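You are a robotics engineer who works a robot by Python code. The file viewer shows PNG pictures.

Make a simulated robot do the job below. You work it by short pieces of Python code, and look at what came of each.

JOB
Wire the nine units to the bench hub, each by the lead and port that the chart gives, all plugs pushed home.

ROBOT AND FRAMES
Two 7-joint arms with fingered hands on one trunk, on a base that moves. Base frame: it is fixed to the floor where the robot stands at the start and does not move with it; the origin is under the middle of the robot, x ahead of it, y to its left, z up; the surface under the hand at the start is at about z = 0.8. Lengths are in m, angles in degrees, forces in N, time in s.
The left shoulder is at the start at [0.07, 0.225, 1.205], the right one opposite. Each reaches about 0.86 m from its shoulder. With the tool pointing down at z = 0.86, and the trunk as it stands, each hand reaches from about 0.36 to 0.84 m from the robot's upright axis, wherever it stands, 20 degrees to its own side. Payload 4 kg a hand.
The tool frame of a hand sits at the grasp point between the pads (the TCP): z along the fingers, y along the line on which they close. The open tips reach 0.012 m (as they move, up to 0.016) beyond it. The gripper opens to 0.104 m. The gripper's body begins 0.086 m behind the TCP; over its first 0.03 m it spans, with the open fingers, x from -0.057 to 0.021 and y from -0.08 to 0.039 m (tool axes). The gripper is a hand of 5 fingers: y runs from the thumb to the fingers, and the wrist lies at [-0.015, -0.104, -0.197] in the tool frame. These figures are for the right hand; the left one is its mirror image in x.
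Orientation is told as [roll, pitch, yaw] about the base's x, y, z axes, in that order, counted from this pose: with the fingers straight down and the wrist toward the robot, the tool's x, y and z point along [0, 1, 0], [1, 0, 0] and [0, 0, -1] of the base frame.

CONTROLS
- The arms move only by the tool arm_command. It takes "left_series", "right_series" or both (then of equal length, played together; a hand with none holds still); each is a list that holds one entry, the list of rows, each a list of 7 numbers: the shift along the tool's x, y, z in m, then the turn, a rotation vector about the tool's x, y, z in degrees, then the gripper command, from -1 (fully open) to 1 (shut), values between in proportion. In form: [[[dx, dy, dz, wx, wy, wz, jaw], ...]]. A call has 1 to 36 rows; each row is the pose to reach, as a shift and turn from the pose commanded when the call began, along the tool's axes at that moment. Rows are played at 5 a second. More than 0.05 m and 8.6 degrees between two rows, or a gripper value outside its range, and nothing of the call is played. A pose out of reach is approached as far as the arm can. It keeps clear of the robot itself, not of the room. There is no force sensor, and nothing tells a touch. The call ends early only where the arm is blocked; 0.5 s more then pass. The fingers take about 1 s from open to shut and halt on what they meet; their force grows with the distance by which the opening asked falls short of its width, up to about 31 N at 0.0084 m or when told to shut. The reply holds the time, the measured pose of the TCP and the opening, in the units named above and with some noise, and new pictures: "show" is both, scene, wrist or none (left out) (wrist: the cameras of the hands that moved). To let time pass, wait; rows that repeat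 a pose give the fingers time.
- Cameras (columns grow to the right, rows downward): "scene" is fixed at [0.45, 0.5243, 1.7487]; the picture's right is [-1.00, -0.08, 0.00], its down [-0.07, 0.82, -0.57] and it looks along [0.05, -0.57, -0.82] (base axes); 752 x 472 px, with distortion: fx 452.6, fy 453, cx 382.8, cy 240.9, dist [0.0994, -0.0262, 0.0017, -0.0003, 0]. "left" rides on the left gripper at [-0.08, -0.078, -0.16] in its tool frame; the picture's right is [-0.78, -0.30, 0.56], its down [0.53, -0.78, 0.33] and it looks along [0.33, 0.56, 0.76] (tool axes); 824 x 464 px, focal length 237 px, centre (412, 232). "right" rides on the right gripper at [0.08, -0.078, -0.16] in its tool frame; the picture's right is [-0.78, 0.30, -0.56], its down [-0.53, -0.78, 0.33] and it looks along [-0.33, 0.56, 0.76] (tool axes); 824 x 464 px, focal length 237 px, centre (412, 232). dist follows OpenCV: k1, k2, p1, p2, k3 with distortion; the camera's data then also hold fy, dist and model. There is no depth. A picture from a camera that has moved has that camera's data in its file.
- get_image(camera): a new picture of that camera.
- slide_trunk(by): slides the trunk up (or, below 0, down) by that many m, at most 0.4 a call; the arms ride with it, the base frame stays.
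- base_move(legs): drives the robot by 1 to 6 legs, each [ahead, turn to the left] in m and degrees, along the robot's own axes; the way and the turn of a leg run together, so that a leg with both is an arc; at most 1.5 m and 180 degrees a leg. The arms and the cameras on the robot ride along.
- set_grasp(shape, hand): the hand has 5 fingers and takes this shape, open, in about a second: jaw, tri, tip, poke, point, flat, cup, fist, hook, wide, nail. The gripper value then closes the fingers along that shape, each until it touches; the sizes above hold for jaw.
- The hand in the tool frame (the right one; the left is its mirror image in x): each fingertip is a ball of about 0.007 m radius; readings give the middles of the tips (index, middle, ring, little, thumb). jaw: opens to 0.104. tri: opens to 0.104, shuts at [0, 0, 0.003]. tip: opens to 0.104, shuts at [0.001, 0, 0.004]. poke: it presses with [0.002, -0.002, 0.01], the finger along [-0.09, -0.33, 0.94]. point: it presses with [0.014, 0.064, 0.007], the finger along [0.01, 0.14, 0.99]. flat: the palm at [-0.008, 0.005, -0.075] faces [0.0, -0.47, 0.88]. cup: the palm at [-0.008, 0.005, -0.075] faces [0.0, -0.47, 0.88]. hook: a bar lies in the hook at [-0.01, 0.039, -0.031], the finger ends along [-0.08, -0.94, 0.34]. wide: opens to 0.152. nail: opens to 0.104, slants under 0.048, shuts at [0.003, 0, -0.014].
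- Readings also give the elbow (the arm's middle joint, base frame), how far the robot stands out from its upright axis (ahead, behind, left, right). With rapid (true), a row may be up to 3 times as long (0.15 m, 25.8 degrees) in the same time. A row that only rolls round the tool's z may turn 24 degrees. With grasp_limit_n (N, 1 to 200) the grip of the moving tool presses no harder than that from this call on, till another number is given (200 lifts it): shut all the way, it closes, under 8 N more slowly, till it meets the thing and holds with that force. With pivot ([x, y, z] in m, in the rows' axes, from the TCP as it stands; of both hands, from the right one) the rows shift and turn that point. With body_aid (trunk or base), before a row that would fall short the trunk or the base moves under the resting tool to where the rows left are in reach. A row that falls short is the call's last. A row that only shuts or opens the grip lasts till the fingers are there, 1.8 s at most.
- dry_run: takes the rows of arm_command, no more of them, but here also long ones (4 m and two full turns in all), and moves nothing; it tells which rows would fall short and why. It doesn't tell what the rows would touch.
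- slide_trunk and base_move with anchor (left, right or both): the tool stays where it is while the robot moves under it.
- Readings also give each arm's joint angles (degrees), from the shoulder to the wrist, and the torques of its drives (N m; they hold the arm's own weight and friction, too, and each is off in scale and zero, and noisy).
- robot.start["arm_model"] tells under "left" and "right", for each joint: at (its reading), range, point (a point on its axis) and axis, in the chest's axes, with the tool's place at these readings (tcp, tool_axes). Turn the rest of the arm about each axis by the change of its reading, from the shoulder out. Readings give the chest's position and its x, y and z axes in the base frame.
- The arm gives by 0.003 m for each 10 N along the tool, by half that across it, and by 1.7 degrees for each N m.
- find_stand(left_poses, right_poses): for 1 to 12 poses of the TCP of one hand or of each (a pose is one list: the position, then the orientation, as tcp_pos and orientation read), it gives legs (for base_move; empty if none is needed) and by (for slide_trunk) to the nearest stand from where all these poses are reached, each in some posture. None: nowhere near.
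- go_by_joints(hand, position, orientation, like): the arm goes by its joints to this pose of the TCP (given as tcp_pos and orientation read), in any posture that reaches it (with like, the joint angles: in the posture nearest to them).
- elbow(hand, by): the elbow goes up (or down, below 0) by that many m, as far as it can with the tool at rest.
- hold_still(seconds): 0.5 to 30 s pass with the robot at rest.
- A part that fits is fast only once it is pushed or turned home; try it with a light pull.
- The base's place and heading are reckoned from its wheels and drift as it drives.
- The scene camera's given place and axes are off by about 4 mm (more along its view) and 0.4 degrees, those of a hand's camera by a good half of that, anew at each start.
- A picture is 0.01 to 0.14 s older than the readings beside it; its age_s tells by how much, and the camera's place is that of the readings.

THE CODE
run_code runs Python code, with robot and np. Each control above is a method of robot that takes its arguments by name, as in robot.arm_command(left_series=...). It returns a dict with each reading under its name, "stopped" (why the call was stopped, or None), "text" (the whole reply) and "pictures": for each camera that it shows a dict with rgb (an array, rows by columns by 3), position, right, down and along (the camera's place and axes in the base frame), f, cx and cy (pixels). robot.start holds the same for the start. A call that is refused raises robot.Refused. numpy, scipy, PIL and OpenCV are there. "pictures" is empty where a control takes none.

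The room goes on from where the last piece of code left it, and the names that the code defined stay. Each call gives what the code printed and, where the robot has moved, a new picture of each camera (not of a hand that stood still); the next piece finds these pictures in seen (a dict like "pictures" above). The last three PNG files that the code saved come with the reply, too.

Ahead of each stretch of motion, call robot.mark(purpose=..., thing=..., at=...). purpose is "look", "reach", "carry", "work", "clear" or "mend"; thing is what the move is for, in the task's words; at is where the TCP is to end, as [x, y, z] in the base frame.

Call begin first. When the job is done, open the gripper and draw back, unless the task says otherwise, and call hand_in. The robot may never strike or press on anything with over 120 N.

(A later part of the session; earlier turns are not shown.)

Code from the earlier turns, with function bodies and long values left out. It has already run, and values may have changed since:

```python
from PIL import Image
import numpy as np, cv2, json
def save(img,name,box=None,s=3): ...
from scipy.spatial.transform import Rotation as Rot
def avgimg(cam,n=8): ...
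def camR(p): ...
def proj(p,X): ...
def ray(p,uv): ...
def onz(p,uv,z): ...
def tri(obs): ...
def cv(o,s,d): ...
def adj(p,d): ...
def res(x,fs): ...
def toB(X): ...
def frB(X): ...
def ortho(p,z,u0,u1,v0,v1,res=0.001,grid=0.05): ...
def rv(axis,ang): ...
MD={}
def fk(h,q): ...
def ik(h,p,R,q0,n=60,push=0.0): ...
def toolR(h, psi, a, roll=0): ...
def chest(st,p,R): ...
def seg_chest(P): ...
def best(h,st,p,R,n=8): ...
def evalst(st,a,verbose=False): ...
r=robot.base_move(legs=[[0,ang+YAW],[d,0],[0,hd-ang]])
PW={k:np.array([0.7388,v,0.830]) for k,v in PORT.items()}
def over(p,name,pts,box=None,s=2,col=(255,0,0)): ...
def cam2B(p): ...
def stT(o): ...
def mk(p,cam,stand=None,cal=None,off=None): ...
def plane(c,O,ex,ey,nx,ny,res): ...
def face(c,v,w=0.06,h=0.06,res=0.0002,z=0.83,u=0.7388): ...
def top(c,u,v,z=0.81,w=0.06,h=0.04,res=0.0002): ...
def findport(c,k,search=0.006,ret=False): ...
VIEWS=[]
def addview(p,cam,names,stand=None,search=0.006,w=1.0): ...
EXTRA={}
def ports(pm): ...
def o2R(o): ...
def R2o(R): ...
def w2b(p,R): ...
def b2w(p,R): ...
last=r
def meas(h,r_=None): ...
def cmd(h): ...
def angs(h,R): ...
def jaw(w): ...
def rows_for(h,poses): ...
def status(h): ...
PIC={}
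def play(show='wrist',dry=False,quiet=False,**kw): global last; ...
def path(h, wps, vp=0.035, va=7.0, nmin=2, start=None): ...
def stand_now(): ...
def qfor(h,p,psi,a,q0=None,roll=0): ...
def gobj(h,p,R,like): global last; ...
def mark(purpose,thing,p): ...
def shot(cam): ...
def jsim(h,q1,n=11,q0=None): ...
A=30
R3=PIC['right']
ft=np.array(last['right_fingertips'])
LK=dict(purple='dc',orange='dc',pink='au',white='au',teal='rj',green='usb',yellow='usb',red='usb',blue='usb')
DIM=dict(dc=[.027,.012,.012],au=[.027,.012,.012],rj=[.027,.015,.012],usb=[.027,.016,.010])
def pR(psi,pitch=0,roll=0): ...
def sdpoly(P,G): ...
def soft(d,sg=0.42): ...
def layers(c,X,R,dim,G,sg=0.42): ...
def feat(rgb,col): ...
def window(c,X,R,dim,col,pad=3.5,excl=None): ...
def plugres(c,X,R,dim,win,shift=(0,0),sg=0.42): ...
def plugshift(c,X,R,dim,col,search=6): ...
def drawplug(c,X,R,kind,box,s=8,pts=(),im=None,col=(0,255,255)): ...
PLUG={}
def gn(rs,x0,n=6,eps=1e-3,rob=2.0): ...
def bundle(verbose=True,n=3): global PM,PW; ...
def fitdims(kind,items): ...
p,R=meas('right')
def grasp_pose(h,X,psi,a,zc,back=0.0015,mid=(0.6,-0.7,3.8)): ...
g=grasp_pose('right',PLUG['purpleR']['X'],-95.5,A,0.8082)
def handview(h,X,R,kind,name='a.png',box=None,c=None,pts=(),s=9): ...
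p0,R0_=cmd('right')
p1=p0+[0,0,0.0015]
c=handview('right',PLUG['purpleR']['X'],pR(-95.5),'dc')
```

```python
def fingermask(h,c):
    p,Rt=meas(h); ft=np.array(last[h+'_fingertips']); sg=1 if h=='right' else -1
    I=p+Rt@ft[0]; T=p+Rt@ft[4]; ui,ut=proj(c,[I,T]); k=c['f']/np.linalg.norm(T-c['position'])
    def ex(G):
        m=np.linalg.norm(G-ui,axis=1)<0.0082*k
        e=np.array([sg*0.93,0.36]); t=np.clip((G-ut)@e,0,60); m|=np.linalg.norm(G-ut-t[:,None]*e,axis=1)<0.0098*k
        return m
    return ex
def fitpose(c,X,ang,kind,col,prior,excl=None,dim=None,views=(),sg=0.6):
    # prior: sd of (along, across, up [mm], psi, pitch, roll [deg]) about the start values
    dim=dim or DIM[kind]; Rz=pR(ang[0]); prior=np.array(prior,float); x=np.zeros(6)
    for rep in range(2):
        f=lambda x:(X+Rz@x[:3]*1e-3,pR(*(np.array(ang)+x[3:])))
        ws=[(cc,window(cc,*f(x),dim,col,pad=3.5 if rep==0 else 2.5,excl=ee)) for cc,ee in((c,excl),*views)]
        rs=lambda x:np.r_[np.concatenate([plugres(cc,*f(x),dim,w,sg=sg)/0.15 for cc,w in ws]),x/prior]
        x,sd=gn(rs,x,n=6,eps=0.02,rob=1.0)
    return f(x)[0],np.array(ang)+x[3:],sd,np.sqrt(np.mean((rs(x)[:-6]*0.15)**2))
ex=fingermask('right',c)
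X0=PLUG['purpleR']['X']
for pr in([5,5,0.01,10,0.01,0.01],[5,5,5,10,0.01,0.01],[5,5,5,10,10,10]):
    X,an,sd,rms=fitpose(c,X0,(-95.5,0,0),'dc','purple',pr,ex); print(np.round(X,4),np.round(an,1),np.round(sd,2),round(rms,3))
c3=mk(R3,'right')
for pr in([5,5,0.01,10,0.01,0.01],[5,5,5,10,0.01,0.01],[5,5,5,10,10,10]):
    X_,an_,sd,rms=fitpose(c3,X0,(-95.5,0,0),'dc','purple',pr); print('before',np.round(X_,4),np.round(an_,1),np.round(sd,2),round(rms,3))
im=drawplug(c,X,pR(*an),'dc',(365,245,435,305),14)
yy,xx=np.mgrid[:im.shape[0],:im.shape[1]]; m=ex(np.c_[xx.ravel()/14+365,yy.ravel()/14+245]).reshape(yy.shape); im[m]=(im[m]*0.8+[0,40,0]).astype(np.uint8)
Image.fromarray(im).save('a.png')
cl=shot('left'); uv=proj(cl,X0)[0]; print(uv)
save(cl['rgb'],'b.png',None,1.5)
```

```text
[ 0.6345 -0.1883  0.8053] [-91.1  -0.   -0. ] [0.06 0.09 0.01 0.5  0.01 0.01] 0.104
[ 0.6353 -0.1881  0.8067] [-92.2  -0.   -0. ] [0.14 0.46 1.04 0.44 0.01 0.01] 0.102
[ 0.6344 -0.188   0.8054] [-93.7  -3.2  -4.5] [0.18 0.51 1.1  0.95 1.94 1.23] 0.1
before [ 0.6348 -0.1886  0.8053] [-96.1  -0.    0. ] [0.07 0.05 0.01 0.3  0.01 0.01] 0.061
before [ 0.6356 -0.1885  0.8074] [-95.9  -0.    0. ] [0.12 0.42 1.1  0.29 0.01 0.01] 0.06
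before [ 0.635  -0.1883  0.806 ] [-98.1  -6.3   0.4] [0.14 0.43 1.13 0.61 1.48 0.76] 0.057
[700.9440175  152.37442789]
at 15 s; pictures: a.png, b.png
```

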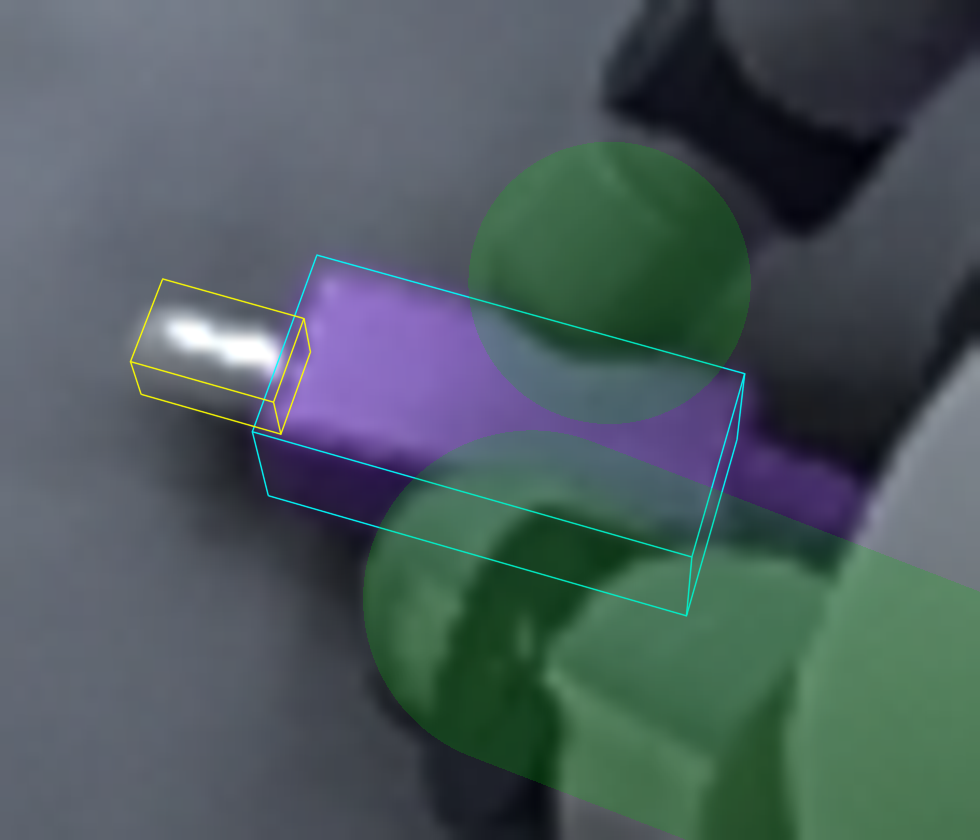

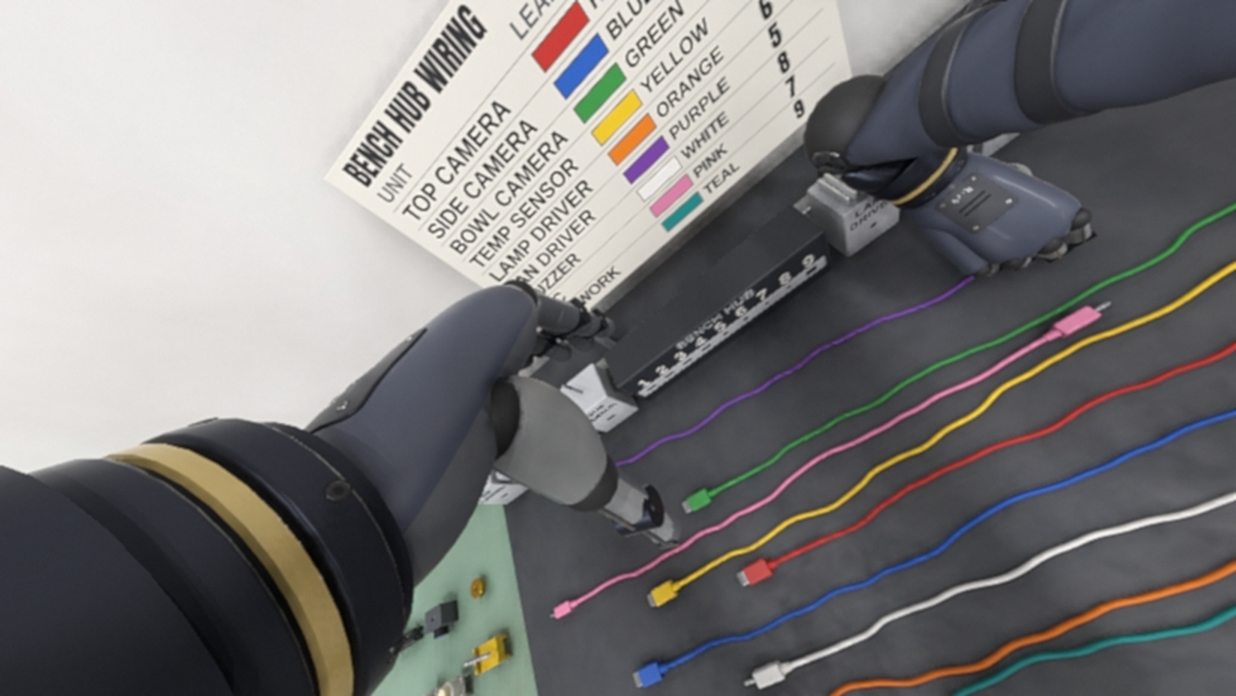

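```python
mark('mend','right plug of the purple lead',(0.635,-0.184,0.8102))
p0,R0_=cmd('right'); p1=p0+[-0.0007,-0.001,-0.0024]
play(right=[(p0,R0_,jaw(0.028)),((p0+p1)/2,R0_,jaw(0.028)),(p1,R0_,jaw(0.028)),(p1,R0_,jaw(0.028))])
c=handview('right',X,pR(-92),'dc')
X,an,sd,rms=fitpose(c,X0,(-93,0,0),'dc','purple',[5,5,0.01,10,0.01,0.01],fingermask('right',c)); print(np.round(X,4),np.round(an,1),np.round(sd,2),round(rms,3))
```

```text
right t 17.0 stop None pos [ 0.635  -0.1834  0.811 ] ang [-95.1  30.2   0.3] err mm [0.9 1.6 0.7] deg [-0.2 -0.3  0.4] open 0.028
   q [77.3, 2.4, -128.0, 30.3, -68.3, 105.9, 35.9] tq [15.79, 1.0, 2.98, -1.26, 0.02, -0.06, -0.1] idx [-0.2 20.8  3.9] thumb [  0.9 -22.4   3.4] chest z 1.2055
tips [ 0.6142 -0.1833  0.8074] [ 0.6571 -0.1879  0.8086]
[ 0.6345 -0.1884  0.8053] [-92.1  -0.    0. ] [0.06 0.04 0.01 0.27 0.01 0.01] 0.067
at 17 s; pictures: scene, right, a.png
```

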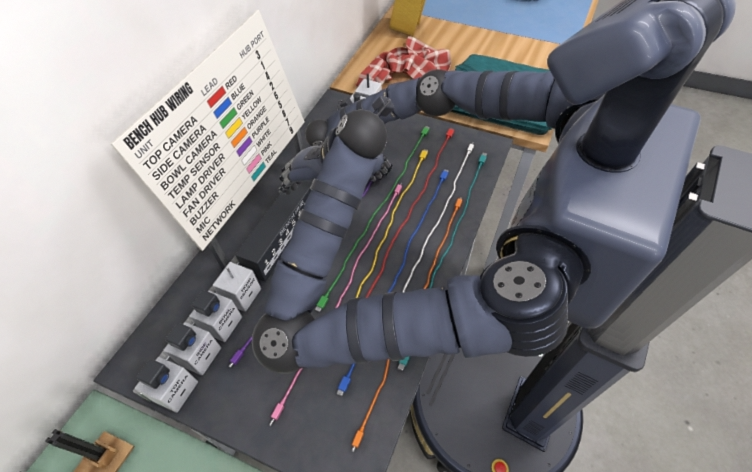

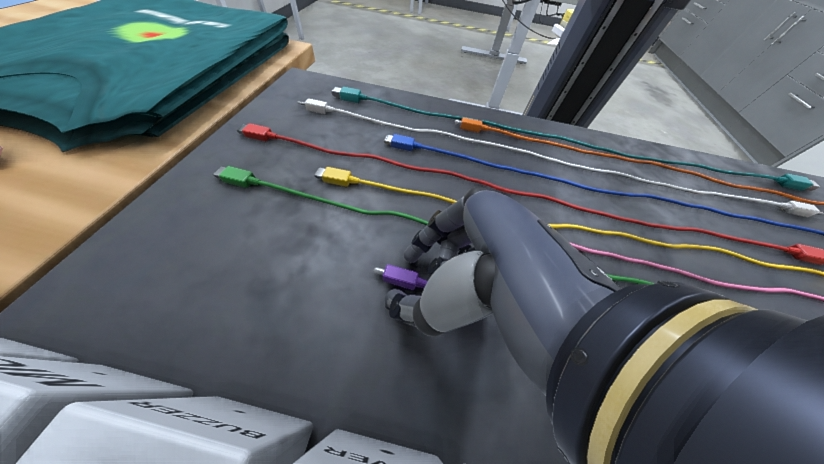

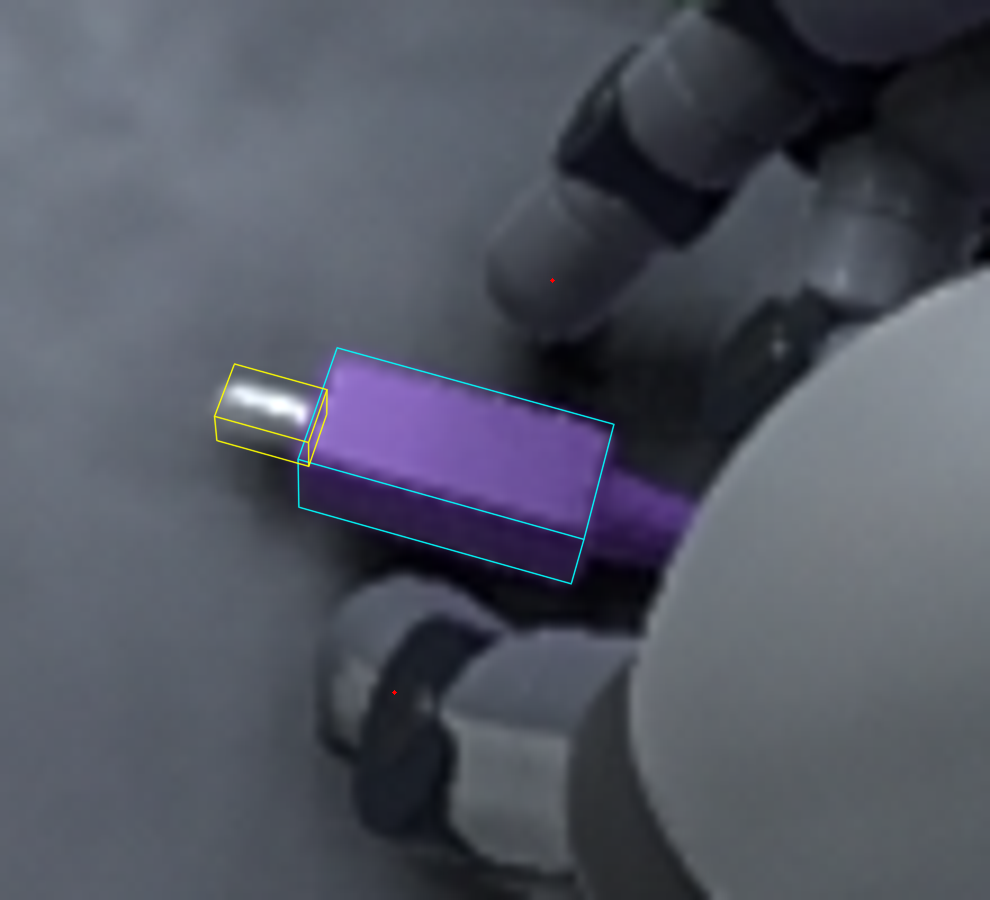

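```python
p1,R0_=cmd('right')
play(right=[(p1,R0_,jaw(0.018)),(p1,R0_,jaw(0.011)),(p1,R0_,1.0)])
c=shot('right'); ex=fingermask('right',c)
for pr in([5,5,0.01,10,0.01,0.01],[5,5,5,10,0.01,0.01],[5,5,5,10,10,10]):
    X_,an_,sd,rms=fitpose(c,X,(-92,0,0),'dc','purple',pr,ex); print(np.round(X_,4),np.round(an_,1),np.round(sd,2),round(rms,3))
Xg,ang_,sd,rms=fitpose(c,X,(-92,0,0),'dc','purple',[5,5,0.01,10,0.01,0.01],ex)
handview('right',Xg,pR(*ang_),'dc',c=c); G1=dict(c=c,pose=meas('right'),X=Xg,ang=ang_)
```

```text
right t 18.1 stop None pos [ 0.6345 -0.1831  0.8141] ang [-95.2  30.2   0.2] err mm [0.4 1.8 3.8] deg [-0.2 -0.2  0.3] open 0.0027
   q [77.3, 2.4, -128.0, 30.1, -68.3, 106.1, 35.8] tq [14.63, -0.87, 3.34, -1.41, 0.34, -0.04, -0.23] idx [ 1.  11.2  5.1] thumb [  1.7 -12.7   3.8] chest z 1.2055
[ 0.6345 -0.1887  0.8053] [-94.1   0.   -0. ] [0.07 0.07 0.01 0.37 0.01 0.01] 0.104
[ 0.6348 -0.1886  0.8058] [-94.1   0.   -0. ] [0.11 0.47 1.06 0.37 0.01 0.01] 0.104
[ 0.6343 -0.1887  0.8052] [-93.9   0.6  -4. ] [0.19 0.52 1.11 0.82 1.7  1.54] 0.103
tips [ 0.6231 -0.1855  0.8102] [ 0.6469 -0.1876  0.8117]
at 18 s; pictures: scene, right, a.png
```

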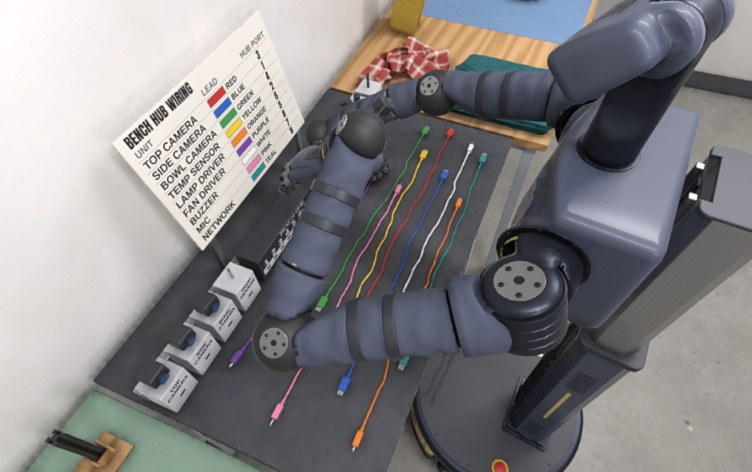

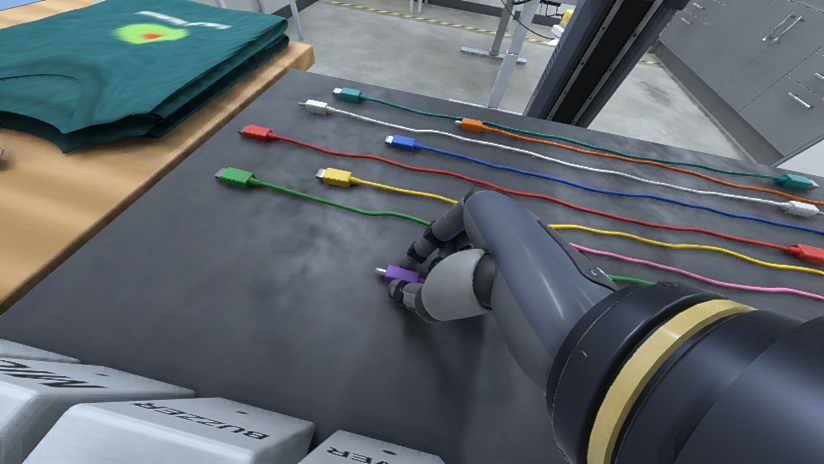

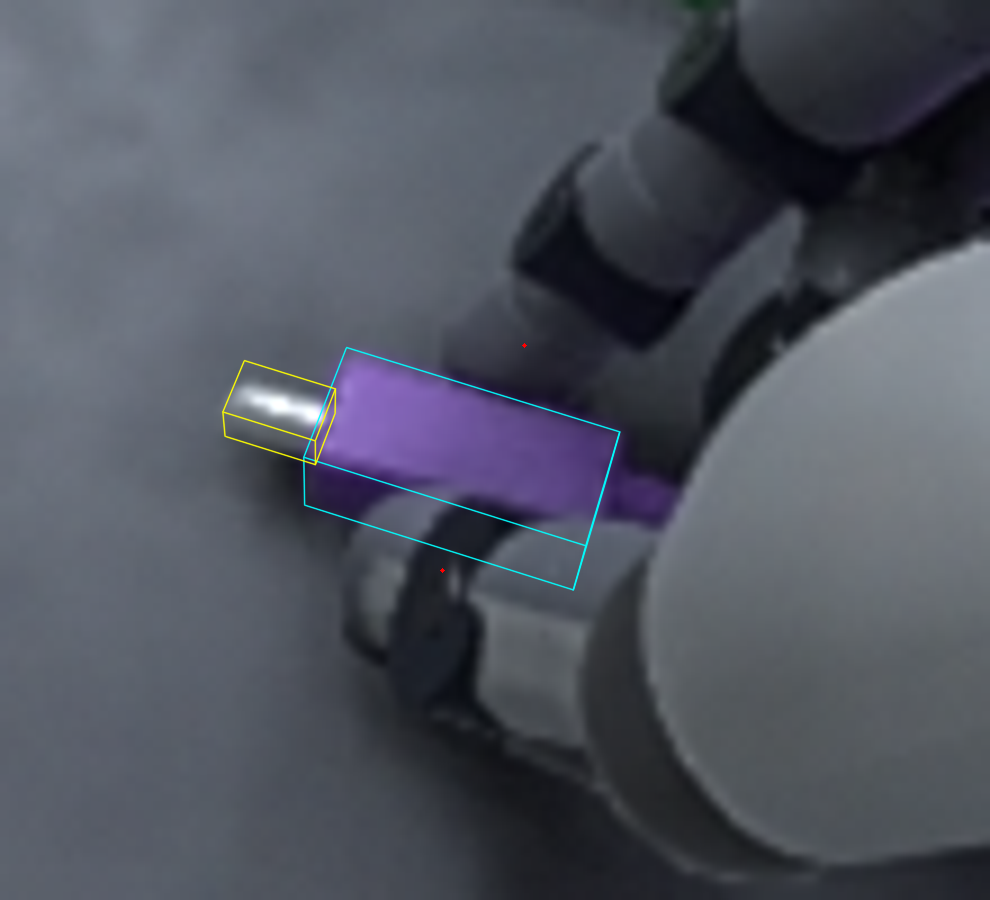

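```python
mark('carry','right plug of the purple lead',(0.705,PW['FAN'][1],0.835))
def inhand(h,X,ang):
    p,R=meas(h); return R.T@(X-p),R.T@pR(*ang)
def outhand(h,ih,pose=None):
    p,R=pose or meas(h); Rp=R@ih[1]; e=Rot.from_matrix(Rp).as_euler('ZYX',degrees=True); return p+R@ih[0],np.array([e[0],-e[1],e[2]])
IH=inhand('right',Xg,ang_); print(np.round(IH[0]*1e3,2))
HIST=[c]
p1,R0_=cmd('right')
for dz in(0.004,0.016):
    play(right=path('right',[(p1+[0,0,dz],angs('right',R0_),1)],vp=0.008,nmin=2))
    c=shot('right'); ex=fingermask('right',c); Xp,ap=outhand('right',IH); print('pred',np.round(Xp,4),np.round(ap,1))
    for pr in([5,5,0.01,10,0.01,0.01],[5,0.01,5,0.01,10,0.01],[5,5,5,10,10,10]):
        X_,an_,sd,rms=fitpose(c,Xp,ap,'dc','purple',pr,ex); print(np.round(X_,4),np.round(an_,1),np.round(sd,2),round(rms,3))
    HIST.append(c)
Image.fromarray(np.hstack([drawplug(x,None,None,'dc',(365,240,435,310),8) for x in HIST])).save('a.png')
```

```text
[ 0.34 -0.49 10.41]
right t 19.2 stop None pos [ 0.6344 -0.1843  0.8138] ang [-95.1  30.1   0.1] err mm [ 0.3  0.6 -0.5] deg [-0.1 -0.1  0.4] open 0.0051
   q [77.7, 2.8, -127.9, 31.1, -68.2, 106.1, 36.2] tq [18.5, -0.04, 3.78, -1.75, -0.11, 0.75, -0.03] idx [ 2.  10.1  4.1] thumb [  2.2 -10.8   3. ] chest z 1.2043
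pred [ 0.6344 -0.1898  0.805 ] [-94.   -0.1  -0.1]
[ 0.6317 -0.1901  0.805 ] [-94.2  -0.1  -0.1] [0.07 0.09 0.01 0.46 0.01 0.01] 0.128
[ 0.6344 -0.1896  0.8106] [-94.    1.5  -0.1] [0.09 0.01 0.18 0.01 0.85 0.01] 0.127
[ 0.6338 -0.1893  0.8096] [-97.2  -4.9  -3.7] [0.18 0.55 1.18 1.01 2.08 1.45] 0.127
right t 20.3 stop None pos [ 0.6347 -0.1854  0.8257] ang [-95.1  30.1   0.1] err mm [ 0.6 -0.4 -0.6] deg [-0.1 -0.1  0.4] open 0.0052
   q [79.6, 4.1, -127.5, 34.4, -67.9, 106.5, 37.6] tq [18.24, -0.23, 4.05, -2.02, -0.05, 0.74, -0.05] idx [1.5 8.6 4.3] thumb [  5.7 -11.5   2.6] chest z 1.2043
pred [ 0.6347 -0.1909  0.8169] [-94.   -0.1  -0.1]
[ 0.6329 -0.1898  0.8169] [-1.075e+02 -1.000e-01 -1.000e-01] [0.07 0.09 0.01 0.39 0.01 0.01] 0.114
[ 0.6347 -0.191   0.8215] [-94.   21.9  -0.1] [0.11 0.01 0.21 0.01 0.76 0.01] 0.14
[ 0.6312 -0.1895  0.8184] [-105.1    6.4  -31. ] [0.43 0.81 1.67 1.63 3.19 2.59] 0.116
at 20 s; pictures: scene, right, a.png
```

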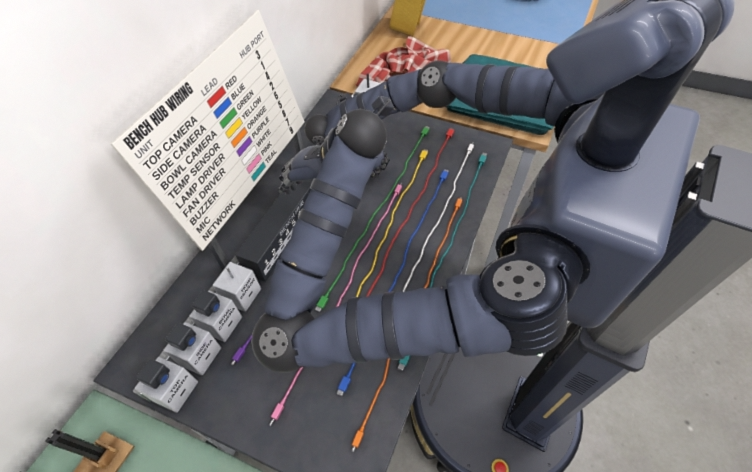

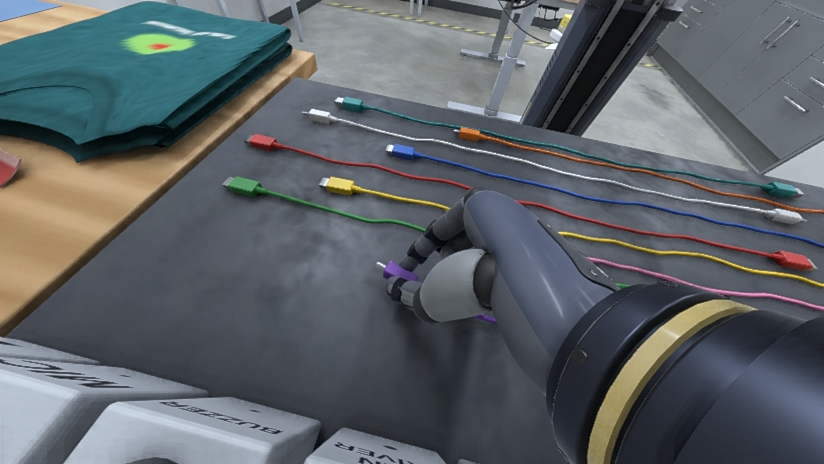

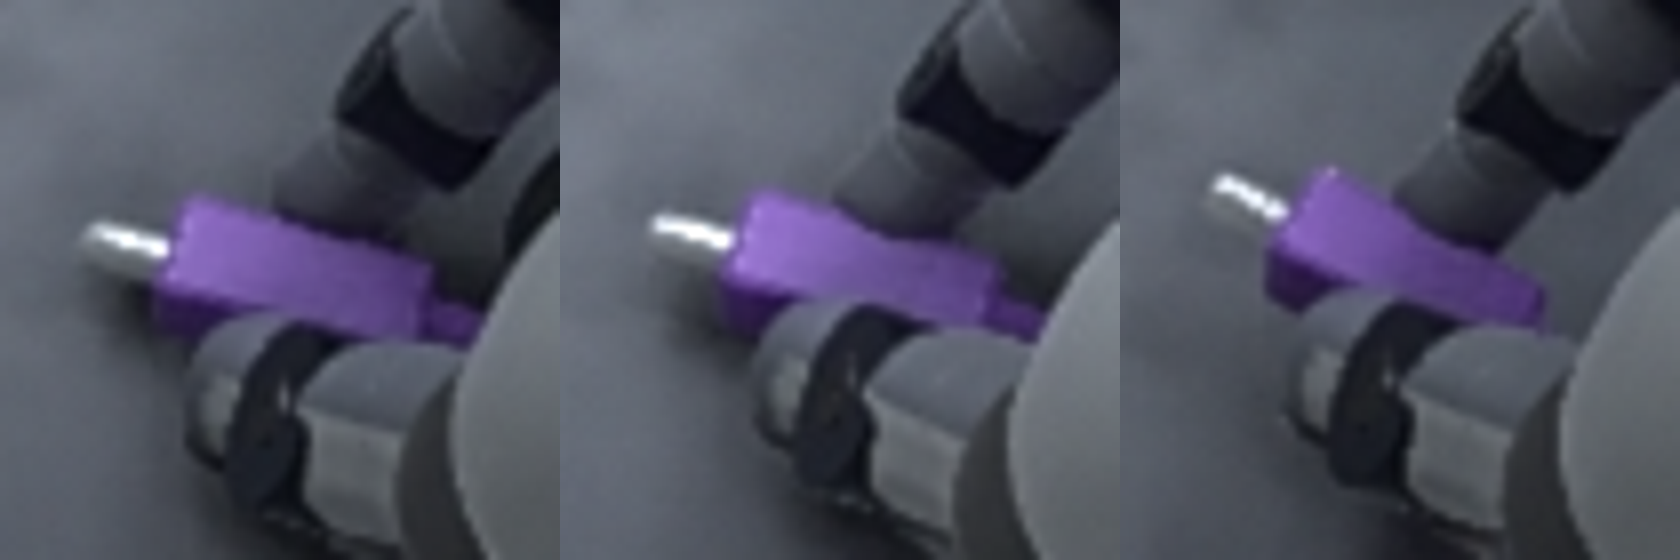

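```python
mark('mend','right plug of the purple lead',(0.635,-0.184,0.811))
pd=p1+[0,0,0.003]
play(right=[(p1+[0,0,0.010],R0_,1),(p1+[0,0,0.005],R0_,1),(pd,R0_,1),(pd,R0_,1)],grasp_limit_n=8)
c=shot('right'); HIST=[c]
play(right=[(pd,R0_,jaw(0.024)),(p1+[0,0,0.0003],R0_,jaw(0.024)),(p1+[0,0,0.0003],R0_,jaw(0.024))])
c=shot('right'); HIST.append(c)
X,an,sd,rms=fitpose(c,Xg,(-98,0,0),'dc','purple',[5,5,0.01,10,0.01,0.01],fingermask('right',c)); print(np.round(X,4),np.round(an,1),np.round(sd,2),round(rms,3))
handview('right',X,pR(*an),'dc',c=c,name='b.png')
Image.fromarray(np.hstack([drawplug(x,None,None,'dc',(365,240,435,310),8) for x in HIST])).save('a.png')
```

```text
right t 21.6 stop None pos [ 0.6342 -0.1856  0.8134] ang [-95.1  30.1   0.1] err mm [ 0.1 -0.7  0.1] deg [-0.1 -0.1  0.4] open 0.0051
   q [77.7, 2.9, -127.8, 31.1, -68.4, 106.1, 36.1] tq [18.4, -0.17, 3.7, -1.51, -0.1, 0.69, -0.01] idx [ 1.2 10.8  4.1] thumb [  3.  -11.6   2.9] chest z 1.2043
right t 23.8 stop None pos [ 0.6345 -0.1848  0.8119] ang [-95.1  30.2   0.2] err mm [0.3 0.1 1.3] deg [-0.2 -0.2  0.4] open 0.0273
   q [77.4, 2.7, -127.8, 30.7, -68.5, 106.0, 36.1] tq [16.72, -0.17, 3.68, -1.22, 0.3, 0.43, -0.1] idx [ 0.2 18.5  4.8] thumb [  1.2 -20.7   3.4] chest z 1.2044
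[ 0.6336 -0.1893  0.8053] [-96.6  -0.    0. ] [0.06 0.04 0.01 0.27 0.01 0.01] 0.073
tips [ 0.6158 -0.1857  0.8078] [ 0.6548 -0.1894  0.8096]
at 24 s; pictures: scene, right, b.png, a.png
```

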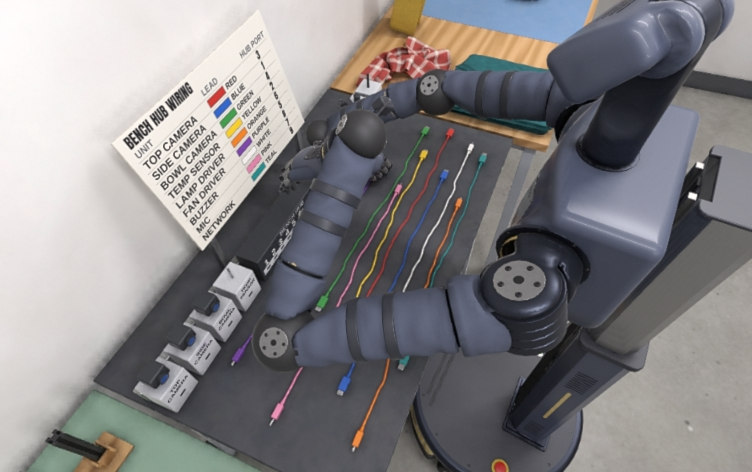

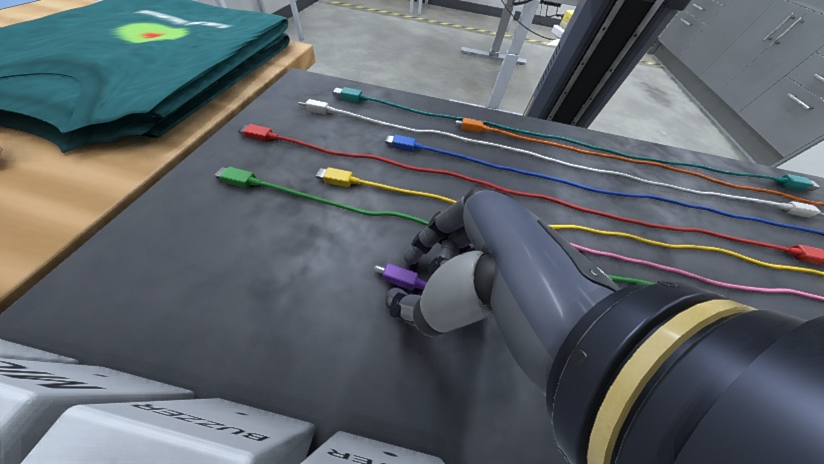

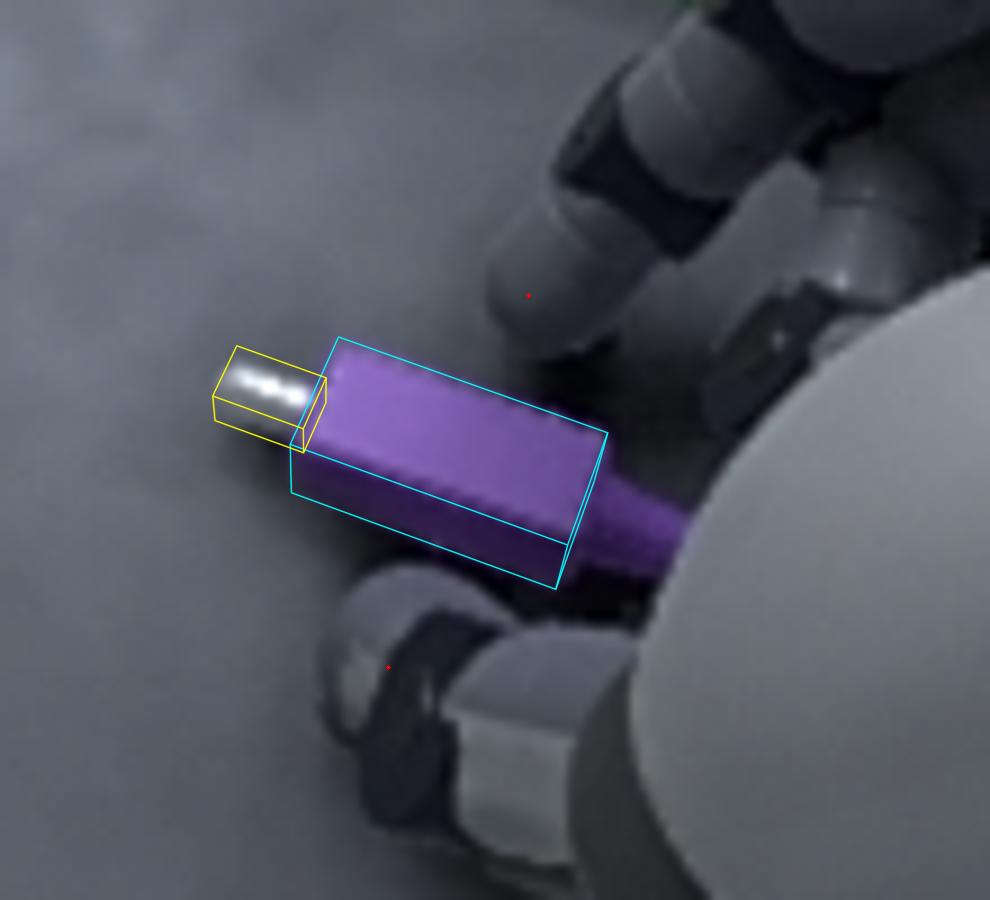

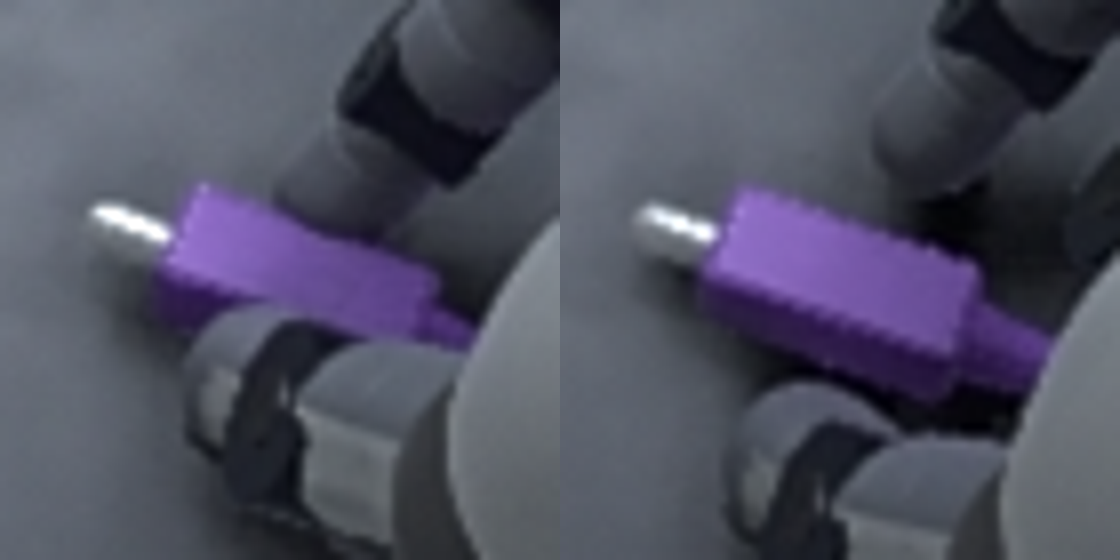

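```python
pg=p1+[-0.0008,-0.0008,0.0005]
play(right=[(pg,R0_,jaw(0.016)),(pg,R0_,1.0),(pg,R0_,1.0)],grasp_limit_n=8)
def report(h,kind,col,Xp,ap,c=None):
    c=c or shot(h); ex=fingermask(h,c); print('pred',np.round(Xp,4),np.round(ap,1)); out=[]
    for pr in([5,5,0.01,10,0.01,0.01],[5,0.01,5,0.01,10,0.01],[5,5,5,10,10,10]):
        X_,an_,sd,rms=fitpose(c,Xp,ap,kind,col,pr,ex); print('  ',np.round(X_,4),np.round(an_,1).tolist(),np.round(sd,1),round(rms,3)); out.append((X_,an_))
    return c,out
c,o=report('right','dc','purple',X,an); HIST=[c]; IH=inhand('right',*o[0]); print(np.round(IH[0]*1e3,2))
mark('carry','right plug of the purple lead',(0.705,PW['FAN'][1],0.835))
play(right=path('right',[(pg+[0,0,0.02],angs('right',R0_),1)],vp=0.008,nmin=3))
c,o=report('right','dc','purple',*outhand('right',IH)); HIST.append(c)
Image.fromarray(np.hstack([drawplug(x,None,None,'dc',(365,240,435,310),10) for x in HIST])).save('a.png')
```

```text
right t 24.9 stop None pos [ 0.6339 -0.1864  0.8113] ang [-95.1  30.1   0.1] err mm [ 0.6 -0.6  0.5] deg [-0.1 -0.1  0.4] open 0.0155
   q [77.5, 3.0, -127.7, 31.3, -68.5, 105.9, 36.2] tq [18.2, -0.9, 3.71, -1.61, -0.08, 0.62, -0.02] idx [ 1.2 13.2  3. ] thumb [  0.5 -12.2   2.7] chest z 1.2044
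pred [ 0.6336 -0.1893  0.8053] [-96.6  -0.    0. ]
   [ 0.6314 -0.1921  0.8053] [-90.1, -0.0, -0.0] [0.1 0.1 0.  0.3 0.  0. ] 0.099
   [ 0.6333 -0.1912  0.8091] [-96.6, -9.6, -0.0] [0.1 0.  0.2 0.  0.7 0. ] 0.103
   [ 0.6325 -0.1916  0.8077] [-93.3, -2.6, -4.4] [0.2 0.5 1.  0.8 1.5 1.1] 0.098
[2.14 2.   8.21]
right t 26.3 stop None pos [ 0.633  -0.186   0.8325] ang [-95.1  30.1   0.1] err mm [-0.4 -0.3  1.7] deg [-0.1 -0.1  0.4] open 0.0151
   q [80.9, 5.5, -127.0, 37.6, -67.8, 106.4, 39.0] tq [17.81, -0.98, 4.14, -1.74, -0.16, 0.79, -0.07] idx [ 0.6 11.8  2.9] thumb [  0.7 -12.4   1.6] chest z 1.2043
pred [ 0.6305 -0.1918  0.8265] [-90.1  -0.   -0. ]
   [ 0.6316 -0.1925  0.8265] [-90.5, -0.0, -0.0] [0.1 0.1 0.  0.6 0.  0. ] 0.101
   [ 0.6305 -0.1926  0.8245] [-90.1, -2.5, -0.0] [0.1 0.  0.2 0.  1.1 0. ] 0.099
   [ 0.6289 -0.1927  0.8212] [-93.8, -6.7, -4.0] [0.2 0.6 1.2 1.  1.8 1.2] 0.1
at 26 s; pictures: scene, right, a.png
```

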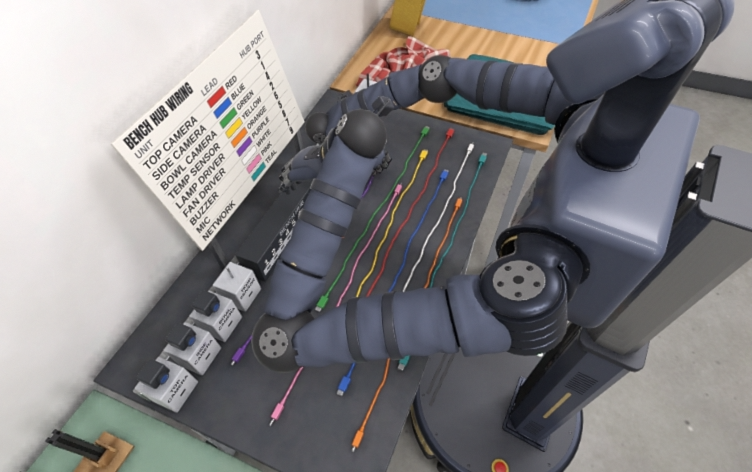

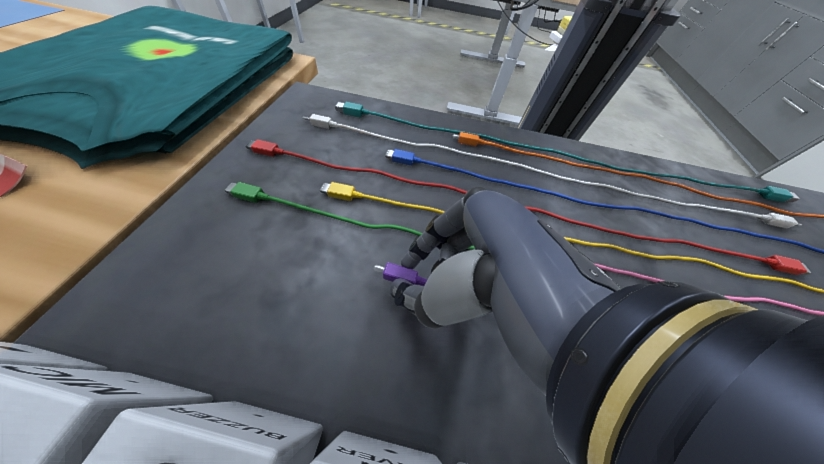

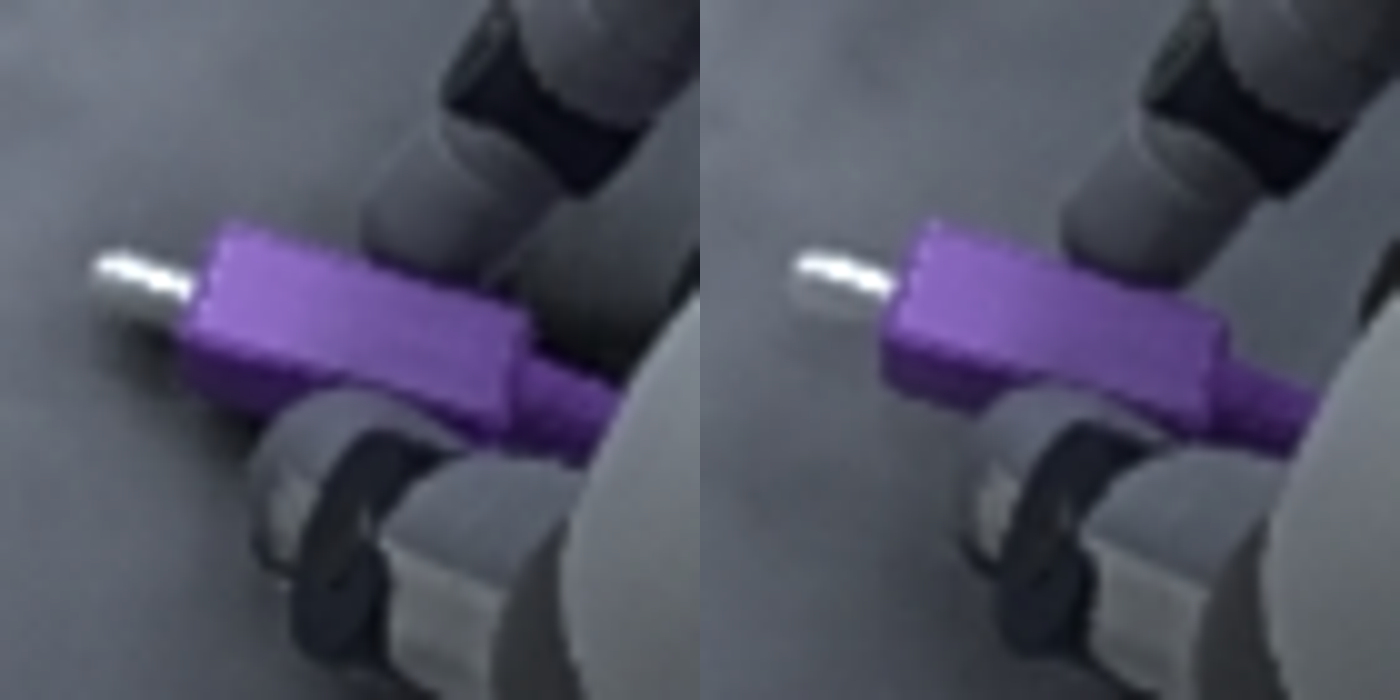

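```python
def marg(h,q): lo,hi=MD[h]['rng'].T; return round(float(np.min(np.r_[q-lo,hi-q])),1)
for h,p_,psi,a,ro in[('right',(0.67,0.30,0.81),80,30,0),('right',(0.668,0.24,0.81),80,30,0),('right',(0.66,0.18,0.81),80,30,0),('right',(0.72,0.11,0.835),-5,30,0),('right',(0.72,0.11,0.835),-5,30,15),('right',(0.72,0.11,0.835),-5,30,-15),('right',(0.72,-0.17,0.835),-5,30,0),
   ('left',(0.66,0.3,0.81),90,30,0),('left',(0.65,0.3,0.81),90,20,0),('left',(0.64,0.25,0.81),90,30,0),('left',(0.72,0.11,0.835),5,30,0),('left',(0.72,0.05,0.835),5,30,0),('right',(0.62,-0.38,0.86),-80,30,0)]:
    q,e,P=qfor(h,p_,psi,a,roll=ro); print(h,p_,psi,a,ro,np.round(q),round(e,4),marg(h,q),round(seg_chest(P),2))
# camera mount from a reply that holds both pose and picture
def mount(h,r_):
    p=r_['pictures'][h]; R=o2R(r_[h+'_orientation']); return R.T@(p['position']-np.array(r_[h+'_tcp_pos'])),R.T@camR(p)
for r_ in(robot.start,r,last):
    for h in('left','right'):
        if h in r_['pictures']: m=mount(h,r_); print(h,np.round(m[0]*1e3,2),np.round(Rot.from_matrix(m[1]).as_rotvec(degrees=True),2))
print(last['pictures']['right']['position'],PIC['right']['position'],shot('right')['position'],PIC['right']['position'])
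```

```text
right (0.67, 0.3, 0.81) 80 30 0 [  72.  -13. -113.   65. -150.   49.  -52.] 0.0002 10.0 0.08
right (0.668, 0.24, 0.81) 80 30 0 [  76.   -3. -116.   77. -154.   49.  -47.] 0.0002 10.5 0.1
right (0.66, 0.18, 0.81) 80 30 0 [  76.    7. -115.   88. -158.   49.  -46.] 0.0 5.8 0.11
right (0.72, 0.11, 0.835) -5 30 0 [  72.  -21. -109.   43. -130.   97.   -9.] 0.0 2.4 0.07
right (0.72, 0.11, 0.835) -5 30 15 [  77.  -10. -107.   60. -124.   88.    2.] 0.0001 13.3 0.09
right (0.72, 0.11, 0.835) -5 30 -15 [  65.  -23. -111.   21. -140.  102.  -21.] 0.1279 0.0 0.06
right (0.72, -0.17, 0.835) -5 30 0 [  84.   23. -118.   84. -132.   87.   -4.] 0.0 28.1 0.14
left (0.66, 0.3, 0.81) 90 30 0 [  78.    8. -123.   38.  -70.  106.   43.] 0.0002 9.2 0.12
left (0.65, 0.3, 0.81) 90 20 0 [  81.   16. -120.   50.  -67.  100.   42.] 0.0001 14.7 0.13
left (0.64, 0.25, 0.81) 90 30 0 [  78.    4. -123.   41.  -67.  105.   50.] 0.0002 9.8 0.11
left (0.72, 0.11, 0.835) 5 30 0 [  81.   -3. -118.   65. -117.   97.    6.] 0.0001 17.9 0.1
left (0.72, 0.05, 0.835) 5 30 0 [  76.  -13. -113.   49. -121.   99.   -0.] 0.0002 9.6 0.08
right (0.62, -0.38, 0.86) -80 30 0 [  87.   31. -124.   57.  -91.  101.   21.] 0.0001 13.5 0.15
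left [ -80.02  -78.3  -160.14] [ -38.56  -38.53 -143.68]
right [  80.37  -76.24 -158.03] [-38.64  38.38 143.75]
right [  80.57  -78.26 -158.88] [-38.69  38.52 143.62]
[ 0.6197 -0.3984  1.0105] [ 0.6197 -0.3984  1.0105] [ 0.7120154  -0.18265238  1.01123112] [ 0.6197 -0.3984  1.0105]
at 26 s; pictures: none, as the robot has not moved
```

```python
def pnp(c,obs,P,sp=(1.0,0.12),sg=0.2):
    ks=list(obs)
    def rs(x): return np.r_[((proj(adj(c,x),[P[k] for k in ks])-np.array([obs[k] for k in ks]))/sg).ravel(),x/np.r_[[sp[0]]*3,[sp[1]]*3]]
    x,sd=gn(rs,np.zeros(6),n=3); return adj(c,x),x,sd,np.sqrt(np.mean((rs(x)[:-6]*sg)**2))
def plugobs(c,ks,search=3):
    o={}
    for k in ks:
        P_=PLUG[k]; f=plugshift(c,P_['X'],pR(P_['psi']),DIM[LK[P_['col']]],P_['col'],search=search)
        if f is not None and f[2]<0.17: o[k]=f[0]
    return o
MN={'right':np.array([.08,-.078,-.16]),'left':np.array([-.08,-.078,-.16])}
LM=['greenR','yellowR','redR','blueR','tealR','orangeR','tealL','redL']
for nm,c,pc in(('hover',c3,np.array([0.637,-0.185,0.845])),('full',G1['c'],p1),('8N',HIST[0],pg),('lift',HIST[1],pg+[0,0,0.02])):
    o=plugobs(c,LM); c2,x,sd,rms=pnp(c,o,{k:PLUG[k]['X'] for k in o},sp=(2,0.3))
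    print(nm,len(o),'given-cmd',np.round((c['position']-pc-R0_@MN['right'])*1e3,1),'pnp-cmd',np.round((c2['position']-pc-R0_@MN['right'])*1e3,1),np.round(x,2),np.round(sd,2),round(rms,2))
```

```text
hover 8 given-cmd [ 0.4  1.9 -0.5] pnp-cmd [ 1.1  2.5 -2.8] [0.22 1.96 1.41 0.27 0.09 0.02] [0.38 0.45 0.26 0.08 0.04 0.02] 0.16
full 7 given-cmd [0.4 1.8 2.7] pnp-cmd [0.3 2.5 0.8] [ 0.5   1.11  1.64  0.33  0.02 -0.03] [0.38 0.5  0.34 0.1  0.04 0.03] 0.19
8N 7 given-cmd [0.8 0.4 2.8] pnp-cmd [ 0.5  0.8 -0.6] [0.19 1.75 2.98 0.36 0.02 0.02] [0.38 0.5  0.34 0.1  0.04 0.03] 0.22
lift 8 given-cmd [ 0.  -0.1  1.9] pnp-cmd [-0.6  1.2 -1.3] [1.07 1.55 2.87 0.4  0.04 0.06] [0.36 0.41 0.24 0.07 0.04 0.02] 0.17
at 26 s; pictures: none, as the robot has not moved
```

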